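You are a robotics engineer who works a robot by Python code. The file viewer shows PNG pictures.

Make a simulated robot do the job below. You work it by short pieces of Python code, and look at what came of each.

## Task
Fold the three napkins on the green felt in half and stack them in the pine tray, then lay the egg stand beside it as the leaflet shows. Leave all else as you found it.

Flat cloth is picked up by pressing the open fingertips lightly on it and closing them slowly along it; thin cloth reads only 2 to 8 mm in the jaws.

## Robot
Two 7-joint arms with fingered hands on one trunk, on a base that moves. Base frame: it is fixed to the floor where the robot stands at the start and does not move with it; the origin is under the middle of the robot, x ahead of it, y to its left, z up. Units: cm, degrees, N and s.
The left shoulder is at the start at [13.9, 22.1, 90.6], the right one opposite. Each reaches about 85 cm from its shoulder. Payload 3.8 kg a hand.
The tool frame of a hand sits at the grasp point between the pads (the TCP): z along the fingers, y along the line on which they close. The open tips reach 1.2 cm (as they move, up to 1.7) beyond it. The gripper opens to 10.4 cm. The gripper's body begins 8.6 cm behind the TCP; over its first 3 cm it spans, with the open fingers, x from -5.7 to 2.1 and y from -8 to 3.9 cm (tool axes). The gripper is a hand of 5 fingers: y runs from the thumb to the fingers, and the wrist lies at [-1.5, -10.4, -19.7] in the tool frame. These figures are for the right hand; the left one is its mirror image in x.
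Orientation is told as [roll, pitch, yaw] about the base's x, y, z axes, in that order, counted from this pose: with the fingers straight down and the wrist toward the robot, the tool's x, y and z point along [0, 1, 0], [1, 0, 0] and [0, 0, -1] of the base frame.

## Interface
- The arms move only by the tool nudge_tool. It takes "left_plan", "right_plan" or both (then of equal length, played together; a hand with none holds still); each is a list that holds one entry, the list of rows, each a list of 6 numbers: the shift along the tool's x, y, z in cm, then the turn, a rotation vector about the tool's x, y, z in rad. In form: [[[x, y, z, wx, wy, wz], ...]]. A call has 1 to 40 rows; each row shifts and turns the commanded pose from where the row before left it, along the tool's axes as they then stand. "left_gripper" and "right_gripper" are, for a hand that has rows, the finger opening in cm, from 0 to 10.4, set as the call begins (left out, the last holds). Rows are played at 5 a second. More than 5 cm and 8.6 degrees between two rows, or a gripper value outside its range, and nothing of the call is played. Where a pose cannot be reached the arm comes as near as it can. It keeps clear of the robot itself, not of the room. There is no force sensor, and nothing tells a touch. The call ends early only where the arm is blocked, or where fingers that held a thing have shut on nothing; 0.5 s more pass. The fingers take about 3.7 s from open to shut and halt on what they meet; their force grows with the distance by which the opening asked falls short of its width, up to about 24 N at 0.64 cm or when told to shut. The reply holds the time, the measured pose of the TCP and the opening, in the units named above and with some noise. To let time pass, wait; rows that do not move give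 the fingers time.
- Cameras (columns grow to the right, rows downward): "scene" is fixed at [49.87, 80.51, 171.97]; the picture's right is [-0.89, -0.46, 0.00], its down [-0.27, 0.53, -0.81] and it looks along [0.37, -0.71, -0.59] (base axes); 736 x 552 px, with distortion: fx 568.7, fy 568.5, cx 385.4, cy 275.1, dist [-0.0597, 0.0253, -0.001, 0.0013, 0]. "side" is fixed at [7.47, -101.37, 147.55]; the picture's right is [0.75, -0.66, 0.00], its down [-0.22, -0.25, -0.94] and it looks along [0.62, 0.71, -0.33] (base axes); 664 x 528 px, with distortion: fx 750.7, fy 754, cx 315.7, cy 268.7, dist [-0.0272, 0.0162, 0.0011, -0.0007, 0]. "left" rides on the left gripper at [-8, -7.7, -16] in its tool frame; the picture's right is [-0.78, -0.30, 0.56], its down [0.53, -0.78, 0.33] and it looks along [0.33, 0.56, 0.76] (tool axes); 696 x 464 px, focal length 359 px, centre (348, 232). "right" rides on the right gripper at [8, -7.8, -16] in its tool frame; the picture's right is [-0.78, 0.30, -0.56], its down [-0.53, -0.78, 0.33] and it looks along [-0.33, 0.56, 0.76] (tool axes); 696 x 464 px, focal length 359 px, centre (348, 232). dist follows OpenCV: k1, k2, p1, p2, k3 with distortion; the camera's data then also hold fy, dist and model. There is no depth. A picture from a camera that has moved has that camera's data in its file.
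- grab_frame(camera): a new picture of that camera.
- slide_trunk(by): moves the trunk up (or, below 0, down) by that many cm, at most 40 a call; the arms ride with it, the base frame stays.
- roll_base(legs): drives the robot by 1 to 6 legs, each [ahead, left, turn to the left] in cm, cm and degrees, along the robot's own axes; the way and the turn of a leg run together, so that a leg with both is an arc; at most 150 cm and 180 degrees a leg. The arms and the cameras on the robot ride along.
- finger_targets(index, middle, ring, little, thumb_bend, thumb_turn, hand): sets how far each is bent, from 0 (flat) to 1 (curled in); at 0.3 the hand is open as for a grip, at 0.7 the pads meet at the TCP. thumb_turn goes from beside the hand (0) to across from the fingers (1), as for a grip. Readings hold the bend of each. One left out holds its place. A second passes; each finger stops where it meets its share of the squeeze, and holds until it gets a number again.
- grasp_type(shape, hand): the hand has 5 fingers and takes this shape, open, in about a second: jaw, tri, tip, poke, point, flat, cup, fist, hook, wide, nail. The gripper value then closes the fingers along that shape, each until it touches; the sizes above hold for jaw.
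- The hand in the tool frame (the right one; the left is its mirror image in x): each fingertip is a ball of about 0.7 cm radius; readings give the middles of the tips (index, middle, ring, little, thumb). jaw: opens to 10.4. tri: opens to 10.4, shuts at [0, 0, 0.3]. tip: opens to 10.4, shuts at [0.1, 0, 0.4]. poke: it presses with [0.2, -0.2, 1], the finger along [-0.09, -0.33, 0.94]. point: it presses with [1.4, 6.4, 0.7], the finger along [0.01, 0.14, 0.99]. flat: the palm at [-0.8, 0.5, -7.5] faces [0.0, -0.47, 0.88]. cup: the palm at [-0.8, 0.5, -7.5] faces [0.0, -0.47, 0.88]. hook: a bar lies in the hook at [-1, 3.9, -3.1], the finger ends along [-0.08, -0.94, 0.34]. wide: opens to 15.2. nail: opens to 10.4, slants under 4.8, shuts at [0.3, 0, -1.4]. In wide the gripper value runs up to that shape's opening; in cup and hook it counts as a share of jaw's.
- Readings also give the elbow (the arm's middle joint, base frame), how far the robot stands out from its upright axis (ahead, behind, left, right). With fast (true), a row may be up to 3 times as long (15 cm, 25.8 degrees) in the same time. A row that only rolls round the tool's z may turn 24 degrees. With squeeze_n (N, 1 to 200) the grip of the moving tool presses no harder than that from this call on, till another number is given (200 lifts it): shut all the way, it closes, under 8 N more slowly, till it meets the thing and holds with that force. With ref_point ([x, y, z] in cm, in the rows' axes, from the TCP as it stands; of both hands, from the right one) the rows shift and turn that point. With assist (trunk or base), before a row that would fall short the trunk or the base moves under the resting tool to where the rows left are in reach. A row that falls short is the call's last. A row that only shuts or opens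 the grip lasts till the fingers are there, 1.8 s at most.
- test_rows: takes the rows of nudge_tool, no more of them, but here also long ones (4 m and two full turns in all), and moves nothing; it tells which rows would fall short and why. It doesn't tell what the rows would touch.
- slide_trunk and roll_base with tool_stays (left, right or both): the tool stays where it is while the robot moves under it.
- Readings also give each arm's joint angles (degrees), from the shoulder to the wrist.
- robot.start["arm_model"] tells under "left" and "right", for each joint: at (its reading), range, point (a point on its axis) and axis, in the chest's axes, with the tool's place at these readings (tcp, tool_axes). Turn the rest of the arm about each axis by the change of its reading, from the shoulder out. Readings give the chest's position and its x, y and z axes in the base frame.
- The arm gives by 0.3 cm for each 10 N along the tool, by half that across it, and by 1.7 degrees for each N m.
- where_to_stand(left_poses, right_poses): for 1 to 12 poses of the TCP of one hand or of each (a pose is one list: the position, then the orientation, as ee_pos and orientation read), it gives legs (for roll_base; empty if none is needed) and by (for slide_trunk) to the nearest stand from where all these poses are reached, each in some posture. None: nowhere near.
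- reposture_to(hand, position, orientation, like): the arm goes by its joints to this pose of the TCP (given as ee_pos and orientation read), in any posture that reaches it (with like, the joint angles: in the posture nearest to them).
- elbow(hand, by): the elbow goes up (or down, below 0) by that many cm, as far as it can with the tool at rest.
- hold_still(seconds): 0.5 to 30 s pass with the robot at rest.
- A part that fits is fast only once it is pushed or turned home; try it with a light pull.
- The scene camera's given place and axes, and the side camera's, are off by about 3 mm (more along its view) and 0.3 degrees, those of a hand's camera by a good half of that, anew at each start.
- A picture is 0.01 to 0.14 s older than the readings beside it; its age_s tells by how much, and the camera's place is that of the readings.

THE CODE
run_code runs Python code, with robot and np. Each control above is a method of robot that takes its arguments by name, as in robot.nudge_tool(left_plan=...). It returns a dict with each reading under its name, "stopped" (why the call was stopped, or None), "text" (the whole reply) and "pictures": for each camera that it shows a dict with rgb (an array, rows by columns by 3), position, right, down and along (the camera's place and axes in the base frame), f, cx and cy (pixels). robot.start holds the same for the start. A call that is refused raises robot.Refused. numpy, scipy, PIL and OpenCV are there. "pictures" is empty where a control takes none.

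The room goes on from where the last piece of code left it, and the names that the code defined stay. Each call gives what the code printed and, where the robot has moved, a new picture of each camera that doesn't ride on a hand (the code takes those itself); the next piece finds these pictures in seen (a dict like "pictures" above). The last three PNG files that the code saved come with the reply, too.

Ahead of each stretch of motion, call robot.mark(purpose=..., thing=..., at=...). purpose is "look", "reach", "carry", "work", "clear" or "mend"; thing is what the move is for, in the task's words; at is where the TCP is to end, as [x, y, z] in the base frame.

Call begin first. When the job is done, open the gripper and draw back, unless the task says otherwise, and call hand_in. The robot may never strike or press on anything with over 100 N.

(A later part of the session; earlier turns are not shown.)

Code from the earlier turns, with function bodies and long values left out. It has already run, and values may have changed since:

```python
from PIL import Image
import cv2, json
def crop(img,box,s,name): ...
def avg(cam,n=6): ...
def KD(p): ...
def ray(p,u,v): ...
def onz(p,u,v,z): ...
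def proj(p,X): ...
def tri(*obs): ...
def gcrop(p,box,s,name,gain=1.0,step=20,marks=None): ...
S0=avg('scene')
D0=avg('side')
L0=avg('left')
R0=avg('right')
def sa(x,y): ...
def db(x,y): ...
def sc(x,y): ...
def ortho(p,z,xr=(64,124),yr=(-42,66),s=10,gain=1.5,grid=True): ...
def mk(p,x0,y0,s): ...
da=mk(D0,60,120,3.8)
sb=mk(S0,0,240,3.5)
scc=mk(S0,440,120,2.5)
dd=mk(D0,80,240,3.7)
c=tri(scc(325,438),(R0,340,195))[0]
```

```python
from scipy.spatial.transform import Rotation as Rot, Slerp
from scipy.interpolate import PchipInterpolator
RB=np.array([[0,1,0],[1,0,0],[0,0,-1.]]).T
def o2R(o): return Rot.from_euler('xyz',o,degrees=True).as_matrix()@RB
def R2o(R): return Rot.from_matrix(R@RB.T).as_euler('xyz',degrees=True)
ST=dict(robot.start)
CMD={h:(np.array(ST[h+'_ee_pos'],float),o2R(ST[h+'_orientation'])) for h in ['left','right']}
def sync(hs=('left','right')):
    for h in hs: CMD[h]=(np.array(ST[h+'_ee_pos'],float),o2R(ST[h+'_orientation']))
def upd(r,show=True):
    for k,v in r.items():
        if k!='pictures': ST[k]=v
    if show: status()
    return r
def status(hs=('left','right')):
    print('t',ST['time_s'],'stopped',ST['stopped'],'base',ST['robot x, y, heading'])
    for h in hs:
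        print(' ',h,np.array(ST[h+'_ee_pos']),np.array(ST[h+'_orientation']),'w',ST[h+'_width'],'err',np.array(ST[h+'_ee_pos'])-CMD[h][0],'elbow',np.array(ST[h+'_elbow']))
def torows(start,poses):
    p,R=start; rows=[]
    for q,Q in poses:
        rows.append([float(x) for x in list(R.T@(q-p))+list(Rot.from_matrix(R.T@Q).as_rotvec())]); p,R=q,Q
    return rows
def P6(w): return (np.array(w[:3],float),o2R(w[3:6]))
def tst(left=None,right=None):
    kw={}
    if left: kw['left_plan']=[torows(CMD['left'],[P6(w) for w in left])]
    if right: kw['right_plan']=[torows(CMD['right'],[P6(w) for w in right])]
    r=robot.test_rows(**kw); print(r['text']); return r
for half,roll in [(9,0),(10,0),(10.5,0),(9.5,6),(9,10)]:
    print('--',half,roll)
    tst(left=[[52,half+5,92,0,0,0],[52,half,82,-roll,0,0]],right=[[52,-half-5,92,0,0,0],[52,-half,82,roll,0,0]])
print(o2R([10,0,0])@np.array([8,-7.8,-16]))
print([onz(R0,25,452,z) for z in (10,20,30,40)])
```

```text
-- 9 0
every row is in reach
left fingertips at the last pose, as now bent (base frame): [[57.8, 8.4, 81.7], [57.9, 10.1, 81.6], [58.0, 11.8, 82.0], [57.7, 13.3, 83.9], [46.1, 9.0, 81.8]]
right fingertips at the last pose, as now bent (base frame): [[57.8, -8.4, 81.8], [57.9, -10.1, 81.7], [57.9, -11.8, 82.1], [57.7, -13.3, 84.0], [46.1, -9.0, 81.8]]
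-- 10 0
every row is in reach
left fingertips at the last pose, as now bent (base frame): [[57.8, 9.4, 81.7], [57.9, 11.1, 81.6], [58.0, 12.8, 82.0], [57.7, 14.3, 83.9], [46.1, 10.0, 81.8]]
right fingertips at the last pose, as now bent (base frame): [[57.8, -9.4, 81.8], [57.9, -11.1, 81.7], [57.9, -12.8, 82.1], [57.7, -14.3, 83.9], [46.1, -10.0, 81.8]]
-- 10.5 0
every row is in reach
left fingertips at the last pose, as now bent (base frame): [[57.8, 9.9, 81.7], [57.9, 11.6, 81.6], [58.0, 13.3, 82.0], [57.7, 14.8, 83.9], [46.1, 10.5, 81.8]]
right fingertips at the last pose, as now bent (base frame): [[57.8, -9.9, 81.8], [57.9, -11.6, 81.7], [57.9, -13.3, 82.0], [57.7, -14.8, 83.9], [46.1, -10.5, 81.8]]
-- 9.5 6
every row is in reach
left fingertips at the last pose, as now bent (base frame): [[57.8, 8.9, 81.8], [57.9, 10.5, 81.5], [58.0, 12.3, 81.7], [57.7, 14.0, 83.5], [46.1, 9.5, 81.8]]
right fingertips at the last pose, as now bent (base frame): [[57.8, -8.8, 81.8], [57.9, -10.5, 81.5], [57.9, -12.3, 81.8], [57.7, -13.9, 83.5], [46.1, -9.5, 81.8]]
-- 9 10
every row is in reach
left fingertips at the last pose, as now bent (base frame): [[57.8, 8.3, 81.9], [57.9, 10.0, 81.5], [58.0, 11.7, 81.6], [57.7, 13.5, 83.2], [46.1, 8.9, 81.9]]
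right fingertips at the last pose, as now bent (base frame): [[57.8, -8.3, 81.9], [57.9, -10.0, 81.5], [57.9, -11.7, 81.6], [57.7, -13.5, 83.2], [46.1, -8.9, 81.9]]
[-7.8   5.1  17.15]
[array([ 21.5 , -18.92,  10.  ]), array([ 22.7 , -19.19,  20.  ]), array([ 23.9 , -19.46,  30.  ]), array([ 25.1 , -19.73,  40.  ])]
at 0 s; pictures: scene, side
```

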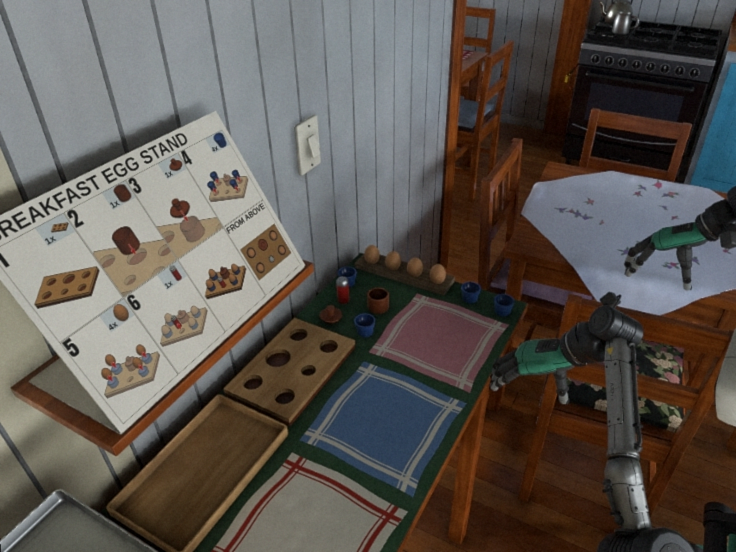

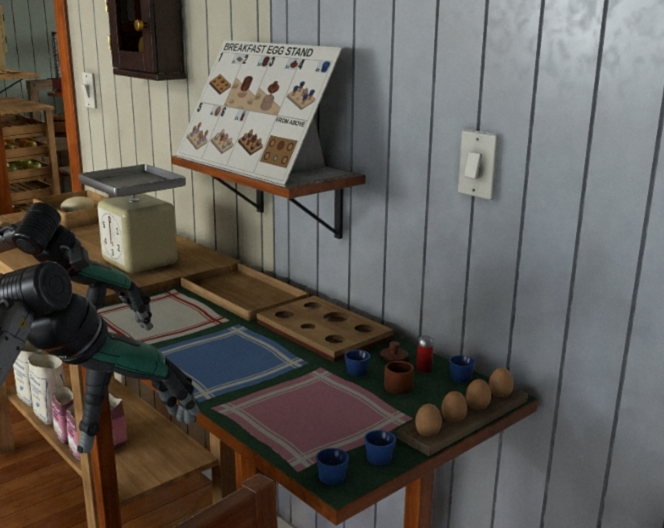

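```python
robot.mark(purpose='reach',thing='pink napkin',at=[84.7,-4.6,81.3])
r=upd(robot.slide_trunk(by=14,tool_stays='both'))
print(r['text'])
```

```text
t 2.7 stopped None base [-0.01, 0.21, 0.0]
  left [58.66  7.04 95.85] [-0.1 -0.1  0.1] w 10.37 err [-0.01 -0.04 -0.16] elbow [ 31.71  37.1  114.3 ]
  right [ 42.32 -29.67 101.34] [ 0.3 -0.4  0.2] w 10.37 err [-0.01  0.   -0.11] elbow [  5.6  -50.5  115.11]
time_s: 2.7
left_ee_pos: [58.66, 7.04, 95.85]
left_orientation: [-0.1, -0.1, 0.1]
left_width: 10.37
left_shape: jaw
left_bend: [0.3, 0.3, 0.3, 0.3, 0.3, 0.97]
left_fingertips: [[-0.61, 5.74, 0.35], [1.18, 5.91, 0.37], [2.77, 6.0, 0.06], [4.27, 5.65, -1.9], [-0.01, -5.85, 0.19]]
left_joint angles: [118.0, 36.4, -95.3, 102.1, 68.4, -76.3, 69.2]
left_elbow: [31.71, 37.1, 114.3]
right_ee_pos: [42.32, -29.67, 101.34]
right_orientation: [0.3, -0.4, 0.2]
right_width: 10.37
right_shape: jaw
right_bend: [0.3, 0.3, 0.3, 0.3, 0.3, 0.97]
right_fingertips: [[0.59, 5.81, 0.33], [-1.09, 5.96, 0.42], [-2.84, 5.99, -0.04], [-4.3, 5.69, -1.87], [-0.03, -5.9, 0.21]]
right_joint angles: [49.3, 104.7, -12.7, 135.5, 91.1, -69.8, 43.8]
right_elbow: [5.6, -50.5, 115.11]
trunk travel left (down, up): [-16.7, 28.9]
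robot x, y, heading: [-0.01, 0.21, 0.0]
stands out: [66.0, 32.0, 44.0, 58.0]
chest position: [3.46, -0.01, 108.78]
chest axes: [[0.9751, 0.0001, -0.2217], [-0.0001, 1.0, 0.0001], [0.2217, -0.0001, 0.9751]]
at 3 s; pictures: scene, side
```

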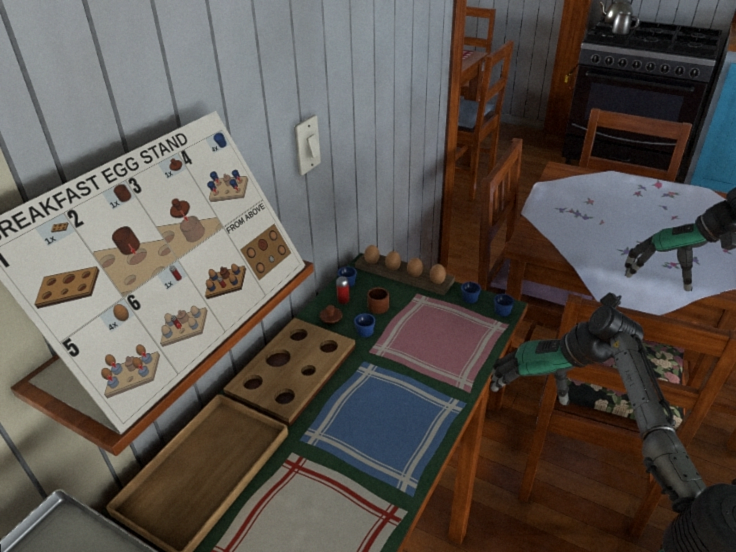

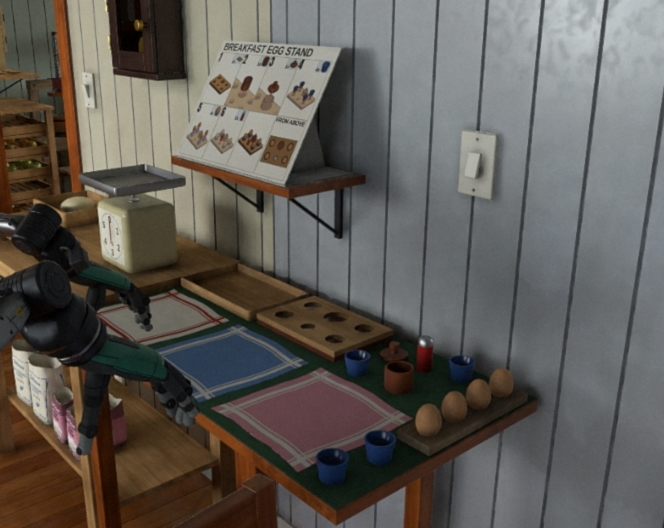

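```python
sync()
def emu(base,left=None,right=None):
    b=np.array(ST['robot x, y, heading'][:2]); d=np.array(base)-b
    f=lambda ws:[[w[0]-d[0],w[1]-d[1]]+list(w[2:]) for w in ws] if ws else None
    kw={}
    if left: kw['left_plan']=[torows(CMD['left'],[P6(w) for w in f(left)])]
    if right: kw['right_plan']=[torows(CMD['right'],[P6(w) for w in f(right)])]
    t=robot.test_rows(**kw)['text']; print(base,[l for l in t.split('\n') if 'fingertips' not in l])
for b in [(33,41),(35,41),(37,41),(37,33),(39,30)]:
    emu(b,left=[[95,50.8,92,-6,-10,0],[113,50.8,82.5,-6,0,0]],right=[[95,31.8,92,6,-10,0],[113,31.8,82.5,6,0,0]])
emu((36,3),left=[[84.7,-4.5,92,-6,0,0],[84.7,-4.5,81,-6,0,0]],right=[[84.7,-23.5,92,6,0,0],[84.7,-23.5,81,6,0,0]])
D1=avg('side',3)
gcrop(D1,(0,180,260,528),3,'a.png',1.8)
gcrop(L0,(150,280,400,464),4,'b.png',1.3)
```

```text
(33, 41) ['left hand would fall short: row 2 (row 2: the arm is stretched; short by 0.8 cm and 0.0 degrees; the last pose is in reach with the trunk moved by -15.0 cm; with assist the robot looks for a place from which the rows are in reach)', 'right hand would fall short: row 2 (row 2: the arm is stretched; short by 1.0 cm and 0.0 degrees; the last pose is in reach with the trunk moved by -15.0 cm; with assist the robot looks for a place from which the rows are in reach)']
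(35, 41) ['every row is in reach']
(37, 41) ['every row is in reach']
(37, 33) ['every row is in reach']
(39, 30) ['every row is in reach']
(36, 3) ['every row is in reach']
at 3 s; pictures: scene, side, a.png, b.png
```

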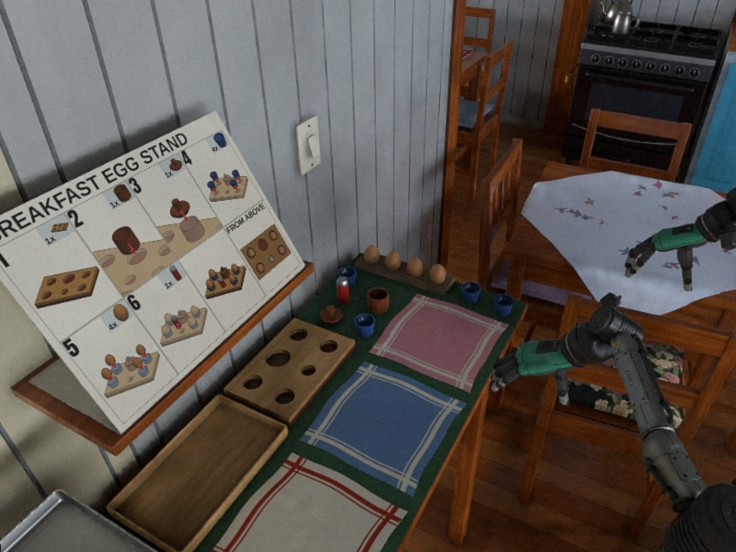

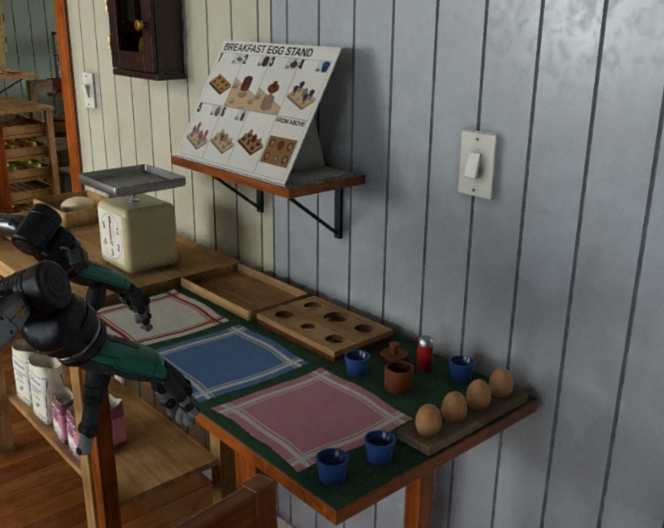

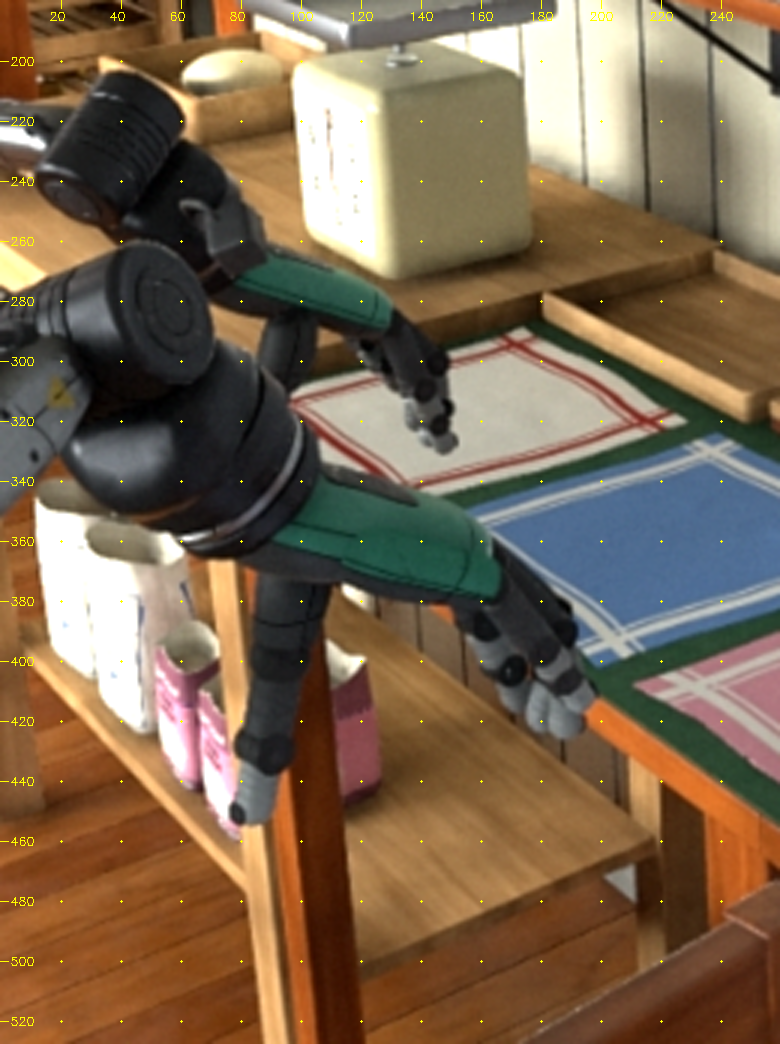

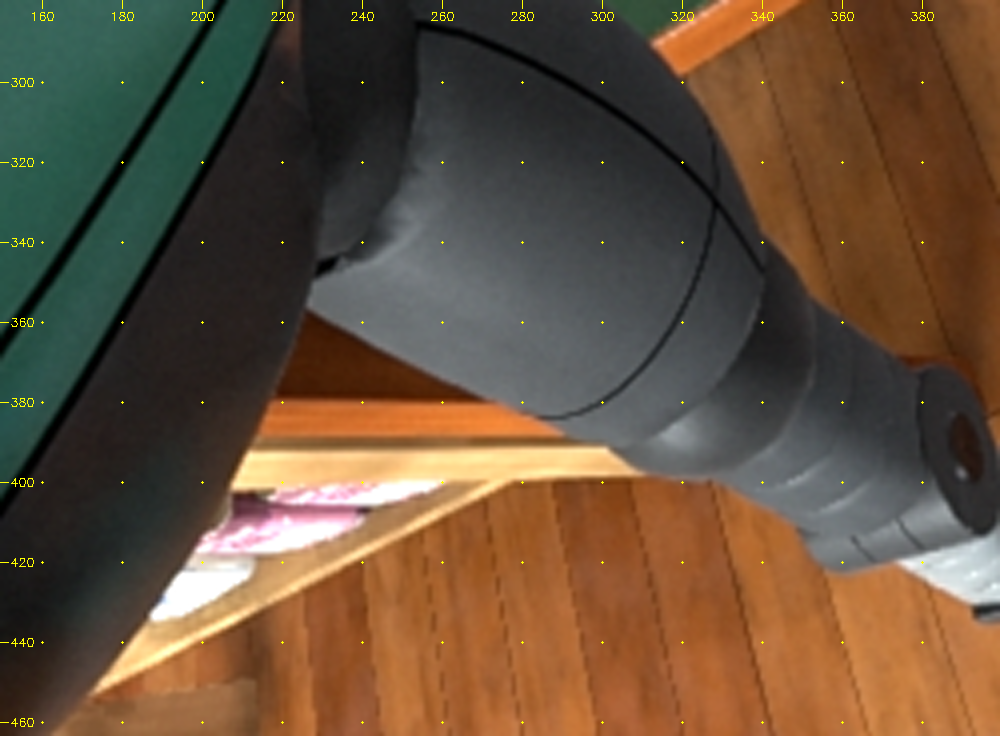

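```python
R1=avg('right',3)
for z in (10,25):
    print(z,[ (x,y,proj(R1,[x,y,z])[0].round()) for x in (24,28,32) for y in (-25,-15,-5,5)])
gcrop(R1,(0,330,200,464),5,'a.png',1.8)
```

```text
10 [(24, -25, array([ 66., 449.])), (24, -15, array([ 16., 432.])), (24, -5, array([-40., 414.])), (24, 5, array([-100.,  394.])), (28, -25, array([ 80., 428.])), (28, -15, array([ 31., 411.])), (28, -5, array([-22., 393.])), (28, 5, array([-80., 373.])), (32, -25, array([ 92., 409.])), (32, -15, array([ 46., 392.])), (32, -5, array([ -5., 373.])), (32, 5, array([-60., 353.]))]
25 [(24, -25, array([ 63., 458.])), (24, -15, array([  3., 439.])), (24, -5, array([-64., 418.])), (24, 5, array([-139.,  394.])), (28, -25, array([ 79., 434.])), (28, -15, array([ 22., 415.])), (28, -5, array([-42., 393.])), (28, 5, array([-112.,  369.])), (32, -25, array([ 94., 412.])), (32, -15, array([ 39., 392.])), (32, -5, array([-21., 370.])), (32, 5, array([-88., 345.]))]
at 3 s; pictures: a.png
```

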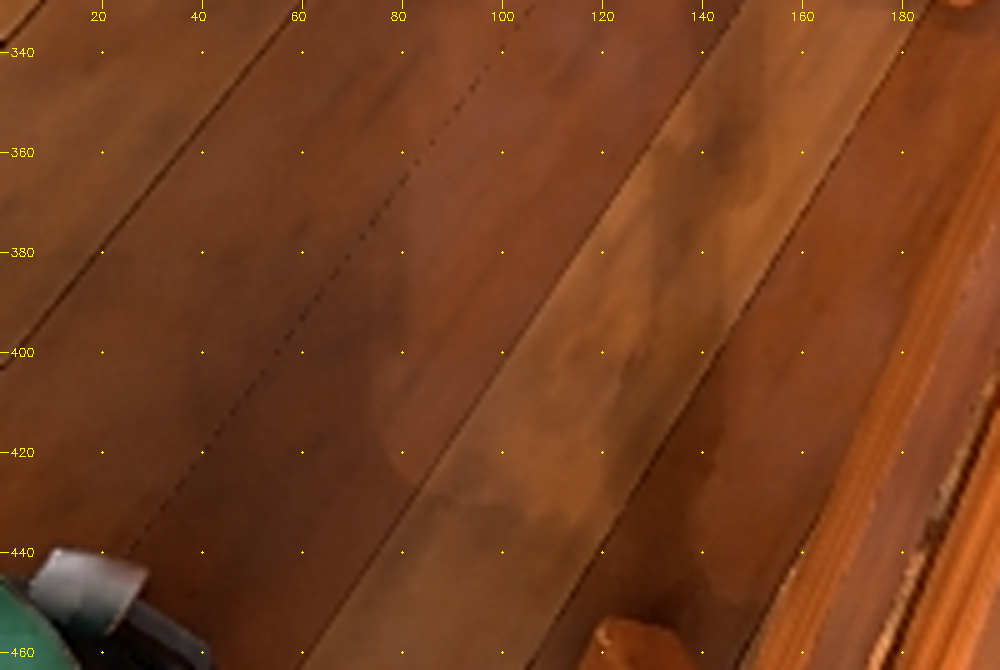

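```python
robot.mark(purpose='reach',thing='pink napkin',at=[84.7,-4.6,81.3])
r=upd(robot.grasp_type(shape='tri',hand='left'),False)
r=upd(robot.grasp_type(shape='tri',hand='right'),False)
print(ST['right_fingertips'],ST['right_bend'],ST['right_width'])
r=upd(robot.roll_base(legs=[[38,4,0]]),False); sync(); status()
print(r['text'])
L1=avg('left',4);R1=avg('right',4)
Image.fromarray(np.vstack([L1['rgb'],R1['rgb']])).save('a.png')
```

```text
[[0.82, 5.83, 0.28], [-0.89, 5.93, 0.52], [-2.48, -0.84, -4.99], [-3.65, -0.86, -5.47], [-0.03, -5.9, 0.21]] [0.31, 0.3, 0.92, 0.92, 0.3, 0.97] 10.22
t 8.3 stopped None base [38.24, 3.37, 0.1]
  left [96.51 11.11 96.07] [-0.1 -0.2  0.2] w 10.18 err [0. 0. 0.] elbow [ 69.61  41.1  114.41]
  right [ 80.23 -25.6  101.44] [ 0.3 -0.6  0.2] w 10.22 err [0. 0. 0.] elbow [ 43.59 -46.48 115.02]
time_s: 8.3
left_ee_pos: [96.51, 11.11, 96.07]
left_orientation: [-0.1, -0.2, 0.2]
left_width: 10.18
left_shape: tri
left_bend: [0.31, 0.3, 0.95, 0.96, 0.3, 0.97]
left_fingertips: [[-0.92, 5.78, 0.29], [0.94, 5.9, 0.38], [2.52, -0.75, -5.52], [3.62, -0.81, -6.18], [0.08, -6.04, 0.14]]
left_joint angles: [118.1, 36.4, -95.2, 102.0, 68.5, -76.4, 69.1]
left_elbow: [69.61, 41.1, 114.41]
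right_ee_pos: [80.23, -25.6, 101.44]
right_orientation: [0.3, -0.6, 0.2]
right_width: 10.22
right_shape: tri
right_bend: [0.31, 0.3, 0.95, 0.96, 0.3, 0.97]
right_fingertips: [[0.82, 5.83, 0.28], [-0.89, 5.93, 0.52], [-2.53, -0.77, -5.51], [-3.58, -0.79, -6.01], [-0.07, -6.0, 0.16]]
right_joint angles: [49.1, 104.6, -12.4, 135.4, 91.1, -70.0, 43.8]
right_elbow: [43.59, -46.48, 115.02]
trunk travel left (down, up): [-16.5, 29.2]
robot x, y, heading: [38.24, 3.37, 0.1]
stands out: [66.0, 37.0, 44.0, 58.0]
chest position: [41.31, 4.02, 108.77]
chest axes: [[0.9753, 0.001, -0.2207], [-0.001, 1.0, 0.0002], [0.2207, 0.0, 0.9753]]
at 8 s; pictures: scene, side, a.png
```

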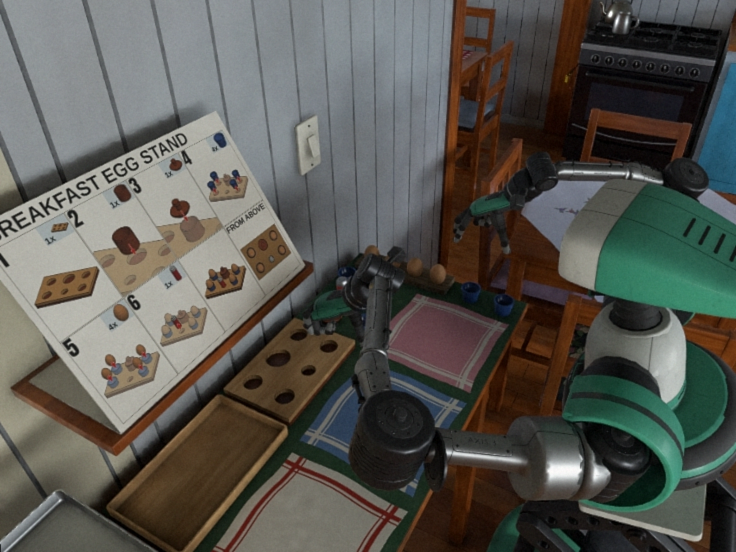

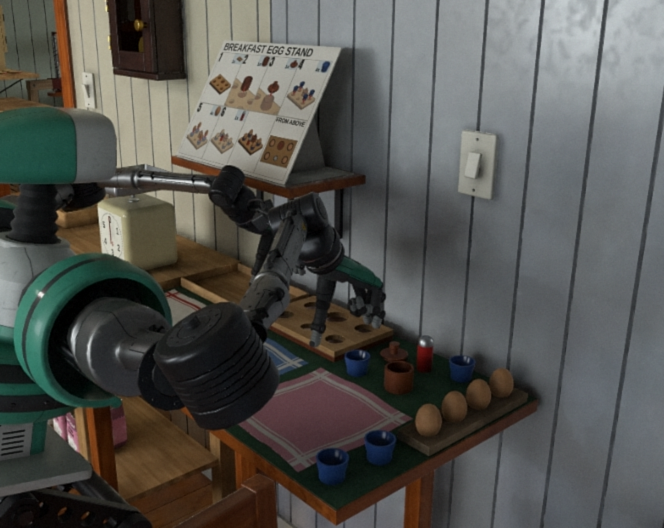

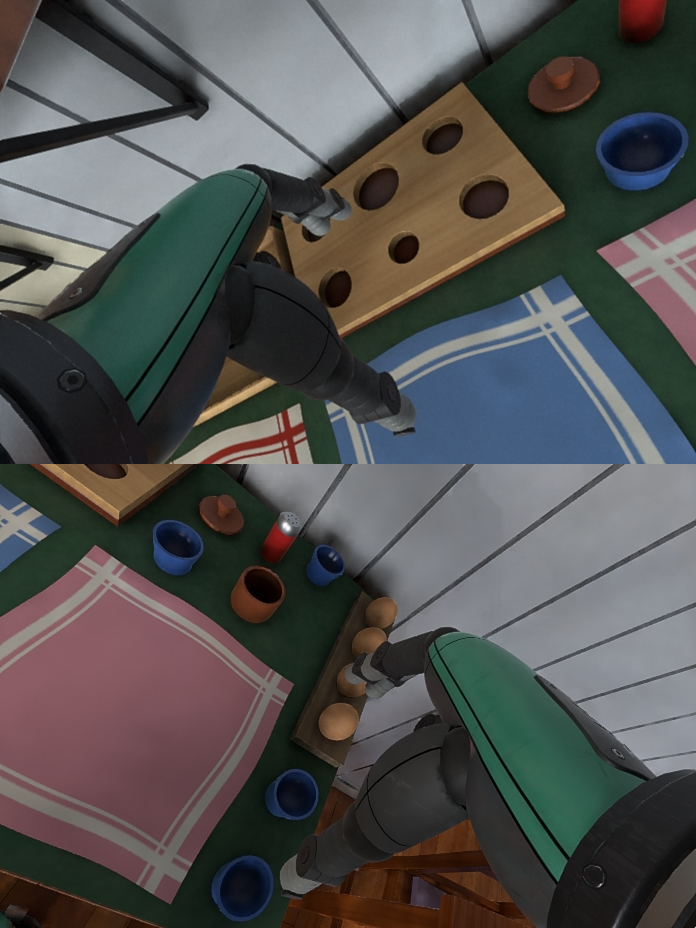

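```python
kw=dict(xr=(68,122),yr=(-40,34),s=10)
Image.fromarray(np.vstack([np.hstack([ortho(S0,80.2,**kw),ortho(L1,80.2,**kw)]),np.hstack([ortho(D0,80.2,**kw),ortho(R1,80.2,**kw)])])).save('a.png')
```

```text
at 8 s; pictures: a.png
```

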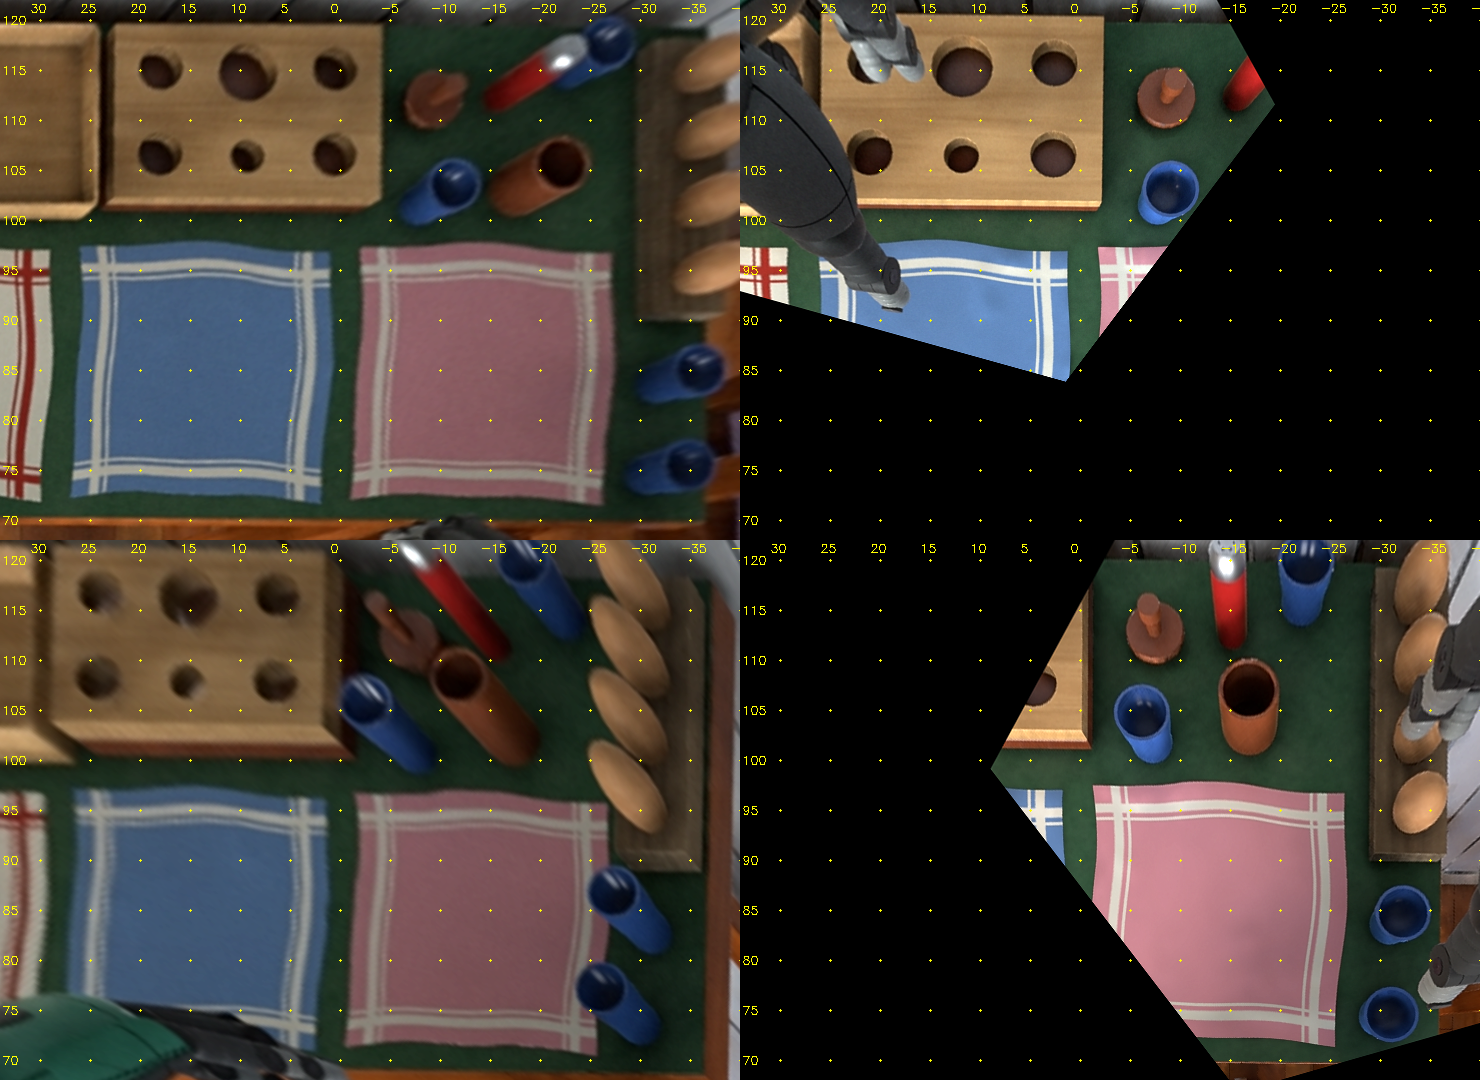

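```python
def path(start,wps,n=None,vmax=3.2,wmax=6.0,ease=True):
    """smooth path through waypoints [x,y,z,r,p,y]; returns poses"""
    p0,R0_=start
    W=np.array([list(p0)+list(R2o(R0_))]+[list(w) for w in wps],float)
    for i in range(1,len(W)):
        W[i,3:]=W[i-1,3:]+(W[i,3:]-W[i-1,3:]+180)%360-180
    seg=[]
    for i in range(1,len(W)):
        ang=np.degrees(Rot.from_matrix(o2R(W[i-1,3:]).T@o2R(W[i,3:])).magnitude())
        seg.append(max(np.linalg.norm(W[i,:3]-W[i-1,:3])/vmax,ang/wmax,1e-3))
    t=np.r_[0,np.cumsum(seg)]
    f=PchipInterpolator(t,W,axis=0)
    if n is None: n=int(np.ceil(t[-1]*1.35))+1
    s=np.arange(1,n+1)/n
    if ease:
        a=0.25; v=1/(1-a)
        s=np.where(s<a,v*s*s/(2*a),np.where(s>1-a,1-v*(1-s)**2/(2*a),v*(s-a/2)))
    return [(w[:3],o2R(w[3:])) for w in f(s*t[-1])]
def play(poses,grip=None,show=True,**kw):
    for h,ps in poses.items():
        rows=torows(CMD[h],ps)
        A=np.array(rows); assert len(rows)<=40 and np.linalg.norm(A[:,:3],axis=1).max()<5 and np.degrees(np.linalg.norm(A[:,3:],axis=1).max())<8.6,(len(rows),np.linalg.norm(A[:,:3],axis=1).max(),np.degrees(np.linalg.norm(A[:,3:],axis=1).max()))
        kw[h+'_plan']=[rows]
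        if grip is not None:
            g=grip.get(h) if isinstance(grip,dict) else grip
            if g is not None: kw[h+'_gripper']=g
    r=robot.nudge_tool(**kw)
    for h,ps in poses.items(): CMD[h]=ps[-1]
    upd(r,False)
    if show: status(list(poses))
    if r['stopped']: print('STOPPED',r['text'])
    return r
def plan(left=None,right=None,n=None,**k):
    d={h:w for h,w in (('left',left),('right',right)) if w is not None}
    if n is None: n=max(len(path(CMD[h],w,**k)) for h,w in d.items())
    return {h:path(CMD[h],w,n=n,**k) for h,w in d.items()}
def check(poses):
    kw={h+'_plan':[torows(CMD[h],ps)] for h,ps in poses.items()}
    t=robot.test_rows(**kw)['text']; ok='every row is in reach' in t
    if not ok: print(t)
    return ok
def go(left=None,right=None,grip=None,n=None,vmax=3.2,wmax=6.0,show=True,**kw):
    ps=plan(left,right,n,vmax=vmax,wmax=wmax)
    assert check(ps)
    return play(ps,grip,show,**kw)
def tips(h):
    R=o2R(ST[h+'_orientation']); return np.array(ST[h+'_ee_pos'])+np.array(ST[h+'_fingertips'])@R.T
robot.mark(purpose='reach',thing='pink napkin',at=[84.8,-4.6,81.8])
go(left=[[85.5,-3.5,88,-6,0,-1.5],[84.85,-4.6,84,-6,0,-1.5]],right=[[84,-23.8,89,6,0,-1.5],[84.15,-23.6,84,6,0,-1.5]],grip=4.5)
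for h in ('left','right'): print(ST[h+'_fingertips'],'\n',tips(h))
L2=avg('left',4);R2=avg('right',4)
Image.fromarray(np.vstack([L2['rgb'],R2['rgb']])).save('a.png')
```

```text
t 11.1 stopped None base [38.23, 3.37, 0.1]
  left [84.88 -4.61 83.98] [-5.9  0.  -1.6] w 4.56 err [ 0.03 -0.01 -0.02] elbow [ 73.99  31.51 109.9 ]
  right [ 84.18 -23.59  83.97] [ 5.8  0.  -1.4] w 4.6 err [ 0.03  0.01 -0.03] elbow [ 48.21 -47.29 107.59]
[[-0.86, 2.9, 0.43], [0.86, 3.02, 0.26], [2.52, -0.75, -5.52], [3.65, -0.79, -6.22], [0.0, -3.0, 0.31]] 
 [[87.75 -5.59 83.64]
 [87.92 -3.87 83.63]
 [84.22 -1.52 89.21]
 [84.21 -0.32 89.79]
 [81.88 -4.56 83.67]]
[[0.82, 2.96, 0.45], [-0.91, 2.91, 0.33], [-2.53, -0.77, -5.51], [-3.58, -0.79, -6.01], [0.0, -3.13, 0.29]] 
 [[ 87.16 -22.8   83.61]
 [ 87.07 -24.53  83.55]
 [ 83.34 -26.64  89.2 ]
 [ 83.29 -27.74  89.59]
 [ 81.05 -23.48  83.68]]
at 11 s; pictures: scene, side, a.png
```

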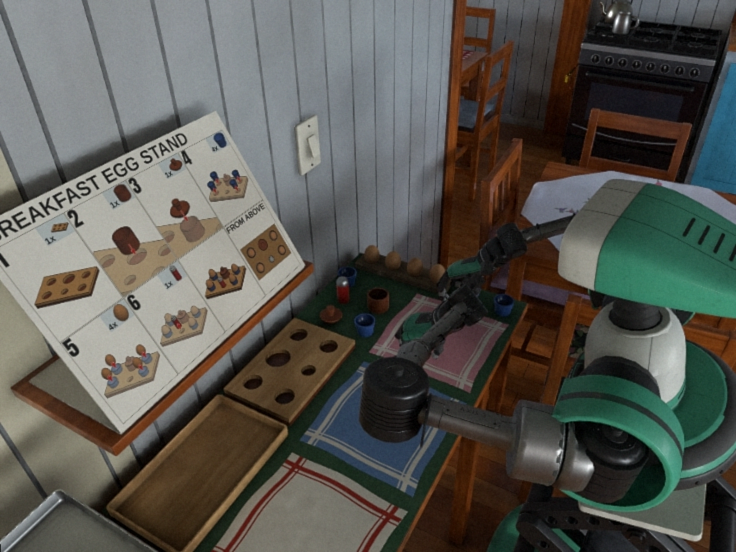

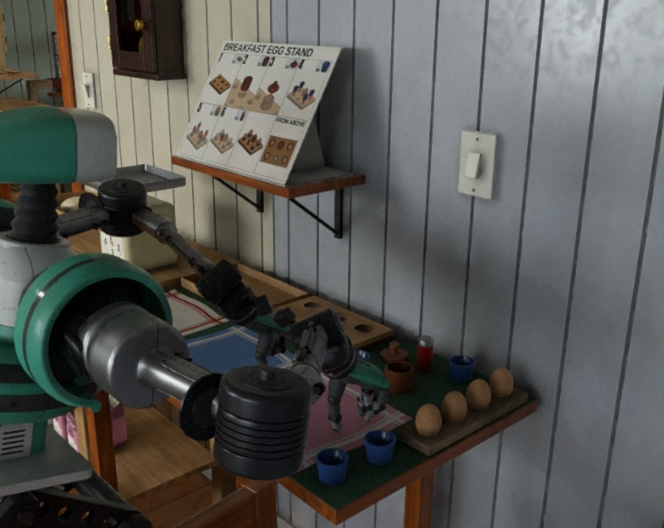

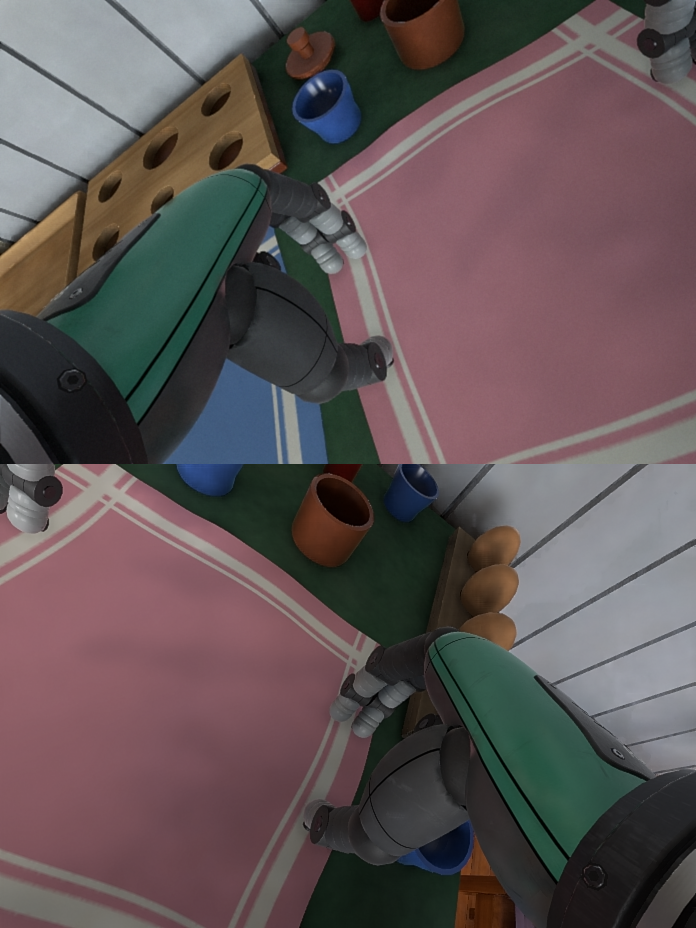

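```python
kw=dict(xr=(68,102),yr=(-32,4),s=20,gain=1.3)
Image.fromarray(np.vstack([np.hstack([ortho(L2,80.3,**kw),ortho(R2,80.3,**kw)]),np.hstack([ortho(S0,80.3,**kw),ortho(R1,80.3,**kw)])])).save('a.png')
gcrop(L2,(280,180,420,400),4,'b.png',1.3,marks=proj(L2,tips('left')[[0,1,4]]))
gcrop(R2,(276,180,416,400),4,'c.png',1.3,marks=proj(R2,tips('right')[[0,1,4]]))
```

```text
at 11 s; pictures: a.png, b.png, c.png
```

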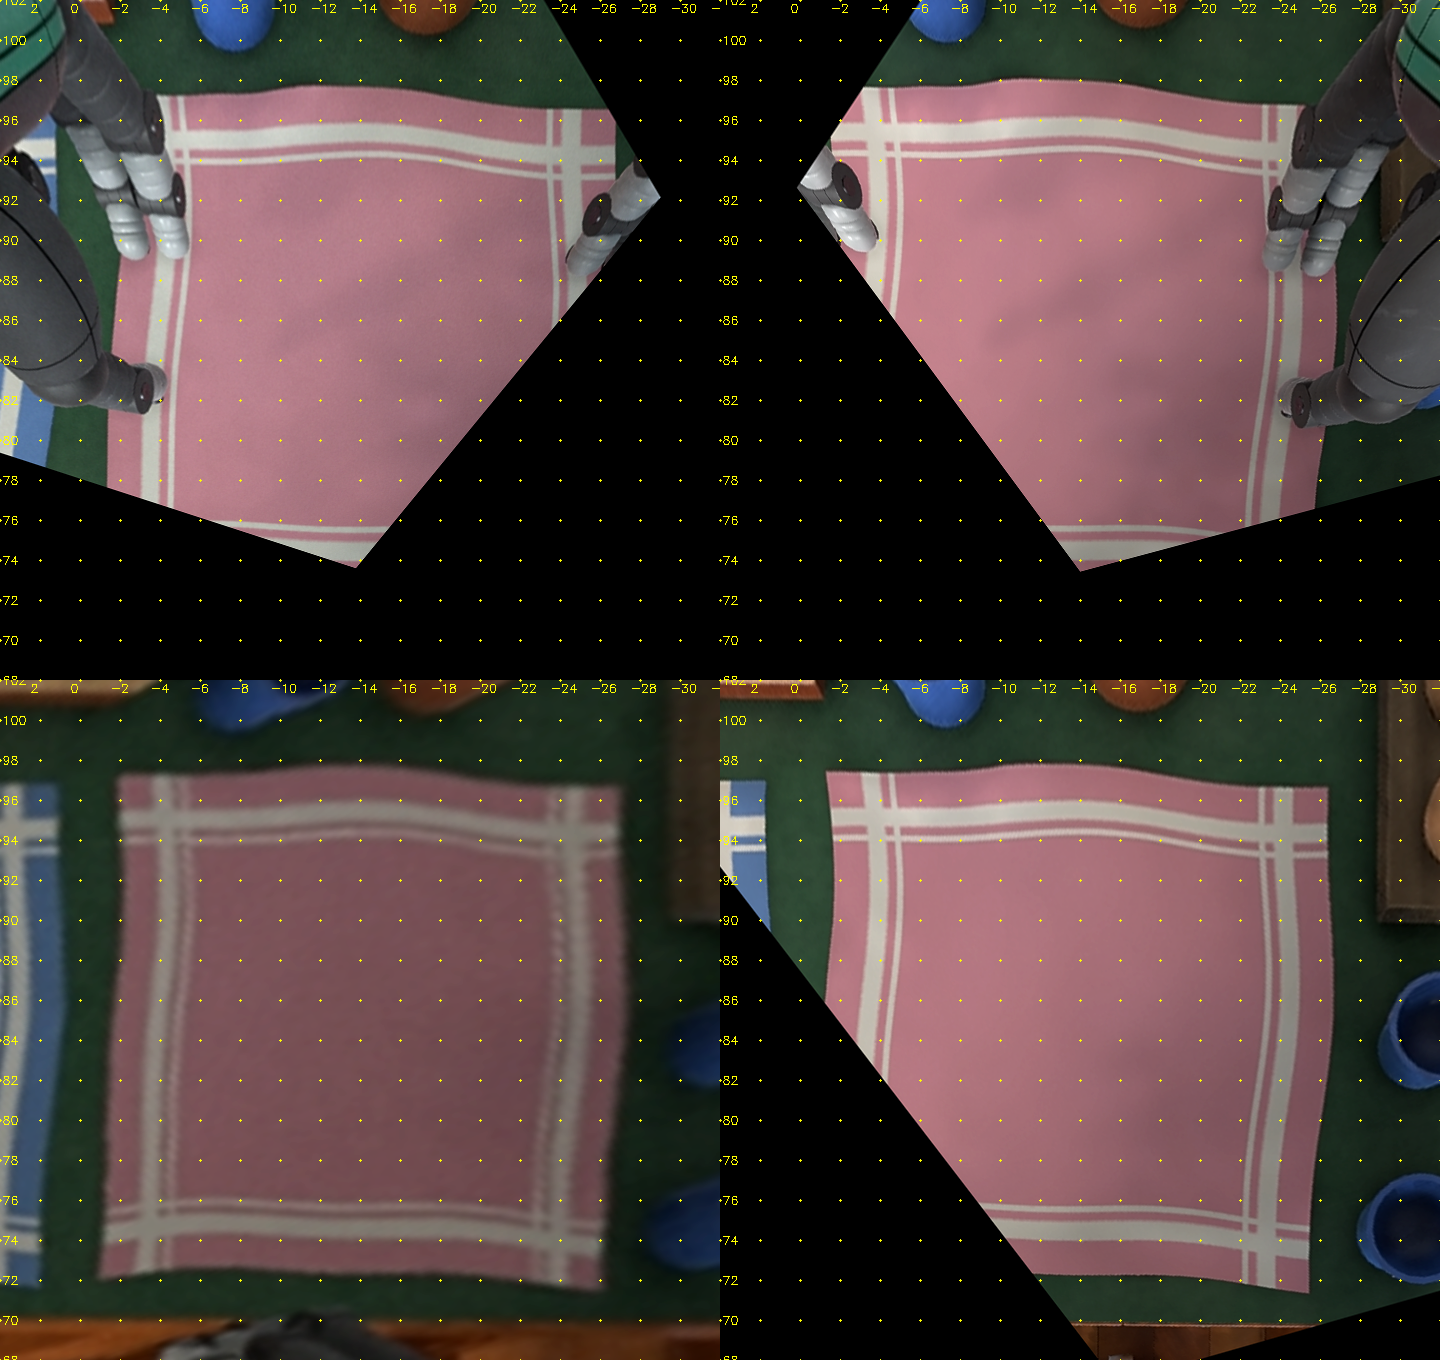

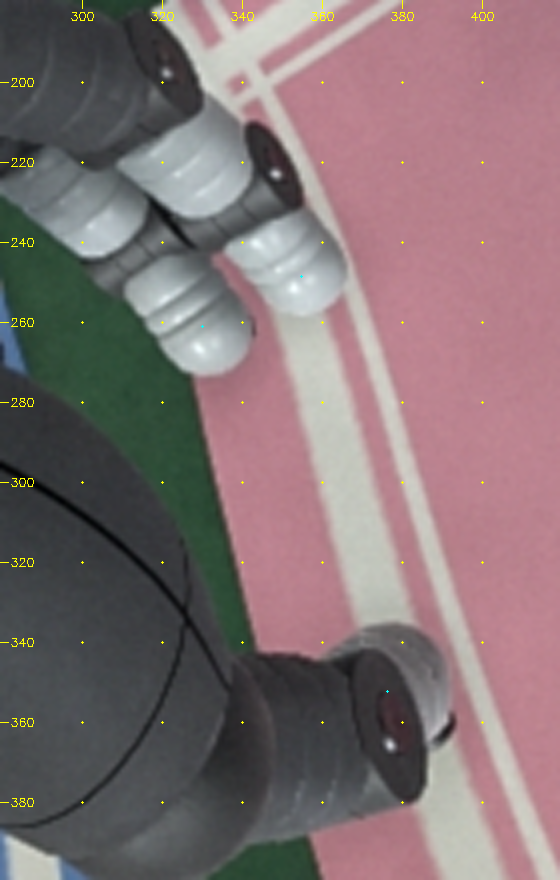

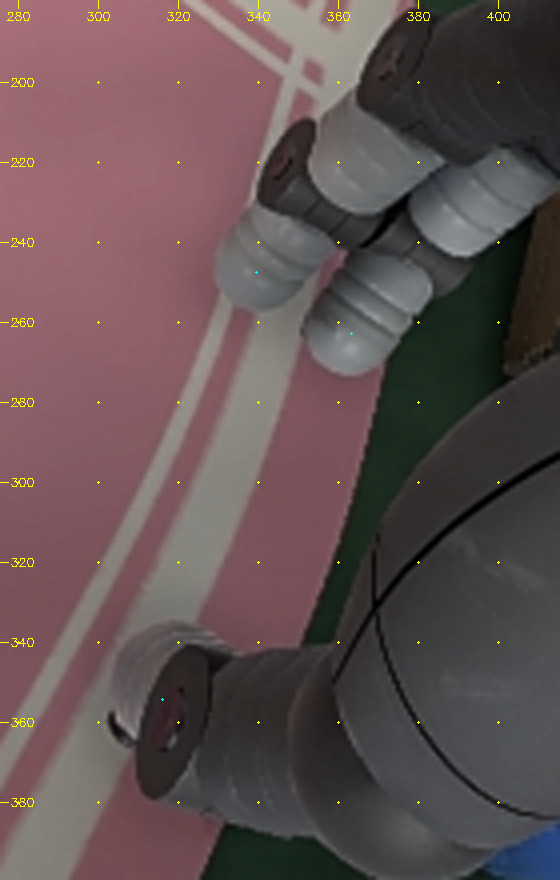

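```python
def cur(h): return list(CMD[h][0])+list(R2o(CMD[h][1]))
def at(h,x=None,y=None,z=None,dx=0,dy=0,dz=0,o=None):
    w=cur(h)
    for i,v in enumerate((x,y,z)):
        if v is not None: w[i]=v
    w[0]+=dx;w[1]+=dy;w[2]+=dz
    if o is not None: w[3:]=list(o)
    return w
def rep(hs=('left','right')):
    for h in hs:
        T=np.array(ST[h+'_fingertips'])[[0,1,4]]
        print(h[0],'cmdz %.2f'%CMD[h][0][2],'err',np.array(ST[h+'_ee_pos'])-CMD[h][0],'oerr',np.array(ST[h+'_orientation'])-R2o(CMD[h][1]),'w',ST[h+'_width'],T.ravel())
go(left=[at('left',z=81.6)],right=[at('right',z=81.85)],n=5,show=False);rep()
go(left=[at('left',z=81.35)],right=[at('right',z=81.6)],n=2,show=False);rep()
go(left=[at('left',z=81.15)],right=[at('right',z=81.4)],n=2,show=False);rep()
```

```text
l cmdz 81.60 err [ 0.03  0.03 -0.07] oerr [ 0.  -0.  -0.1] w 4.56 [-0.86  2.9   0.43  0.86  3.02  0.26  0.   -3.    0.31]
r cmdz 81.85 err [ 0.03  0.01 -0.02] oerr [-0.2  0.   0.1] w 4.6 [ 0.82  2.96  0.45 -0.91  2.91  0.33  0.   -3.13  0.29]
l cmdz 81.35 err [0.09 0.08 0.12] oerr [ 0.1 -0.2 -0.1] w 4.56 [-0.86  2.9   0.43  0.88  2.92  0.28  0.   -3.09  0.41]
r cmdz 81.60 err [0.02 0.   0.15] oerr [-0.2 -0.2  0.2] w 4.6 [ 0.82  2.96  0.45 -0.91  2.91  0.33  0.   -3.13  0.29]
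l cmdz 81.15 err [0.06 0.08 0.32] oerr [ 0.1 -0.5  0. ] w 4.56 [-0.86  2.9   0.43  0.9   2.86  0.44  0.   -3.09  0.41]
r cmdz 81.40 err [ 0.07 -0.03  0.33] oerr [-0.4 -0.5  0. ] w 4.56 [ 0.82  2.96  0.45 -0.82  2.89  0.46  0.   -3.13  0.29]
at 14 s; pictures: scene, side
```

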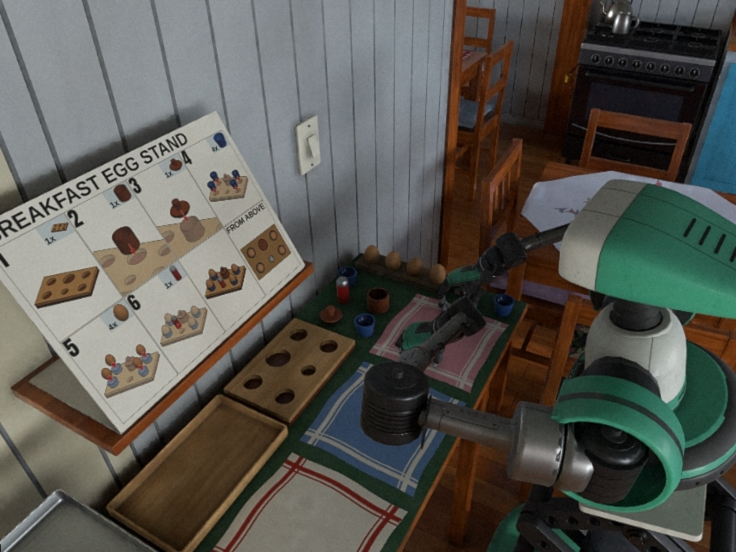

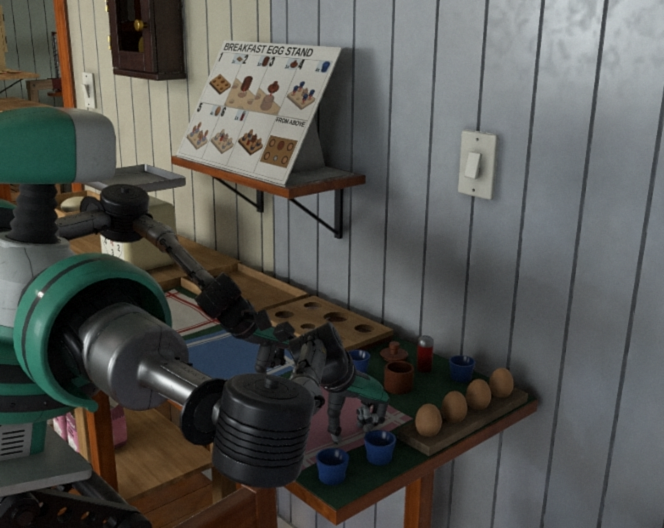

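```python
def still(hs,n,grip=None,show=False,**kw):
    return play({h:[CMD[h]]*n for h in hs},grip,show,**kw)
BH=('left','right')
robot.mark(purpose='reach',thing='pink napkin',at=[84.85,-4.6,81.4])
still(BH,10,grip=0); rep()
L3=avg('left',2);R3=avg('right',2)
Image.fromarray(np.vstack([L3['rgb'],R3['rgb']])).save('a.png')
```

```text
l cmdz 81.15 err [ 0.01 -0.03  0.3 ] oerr [-0.1 -0.3 -0.1] w 0.0 [-0.82 -0.2   0.22  0.69  0.7   0.34  0.14 -0.34  0.29]
r cmdz 81.40 err [0.06 0.   0.15] oerr [-0.2 -0.2  0.2] w 0.0 [ 0.93 -0.21  0.19 -0.76  0.94  0.18 -0.05 -0.16  0.19]
at 19 s; pictures: scene, side, a.png
```

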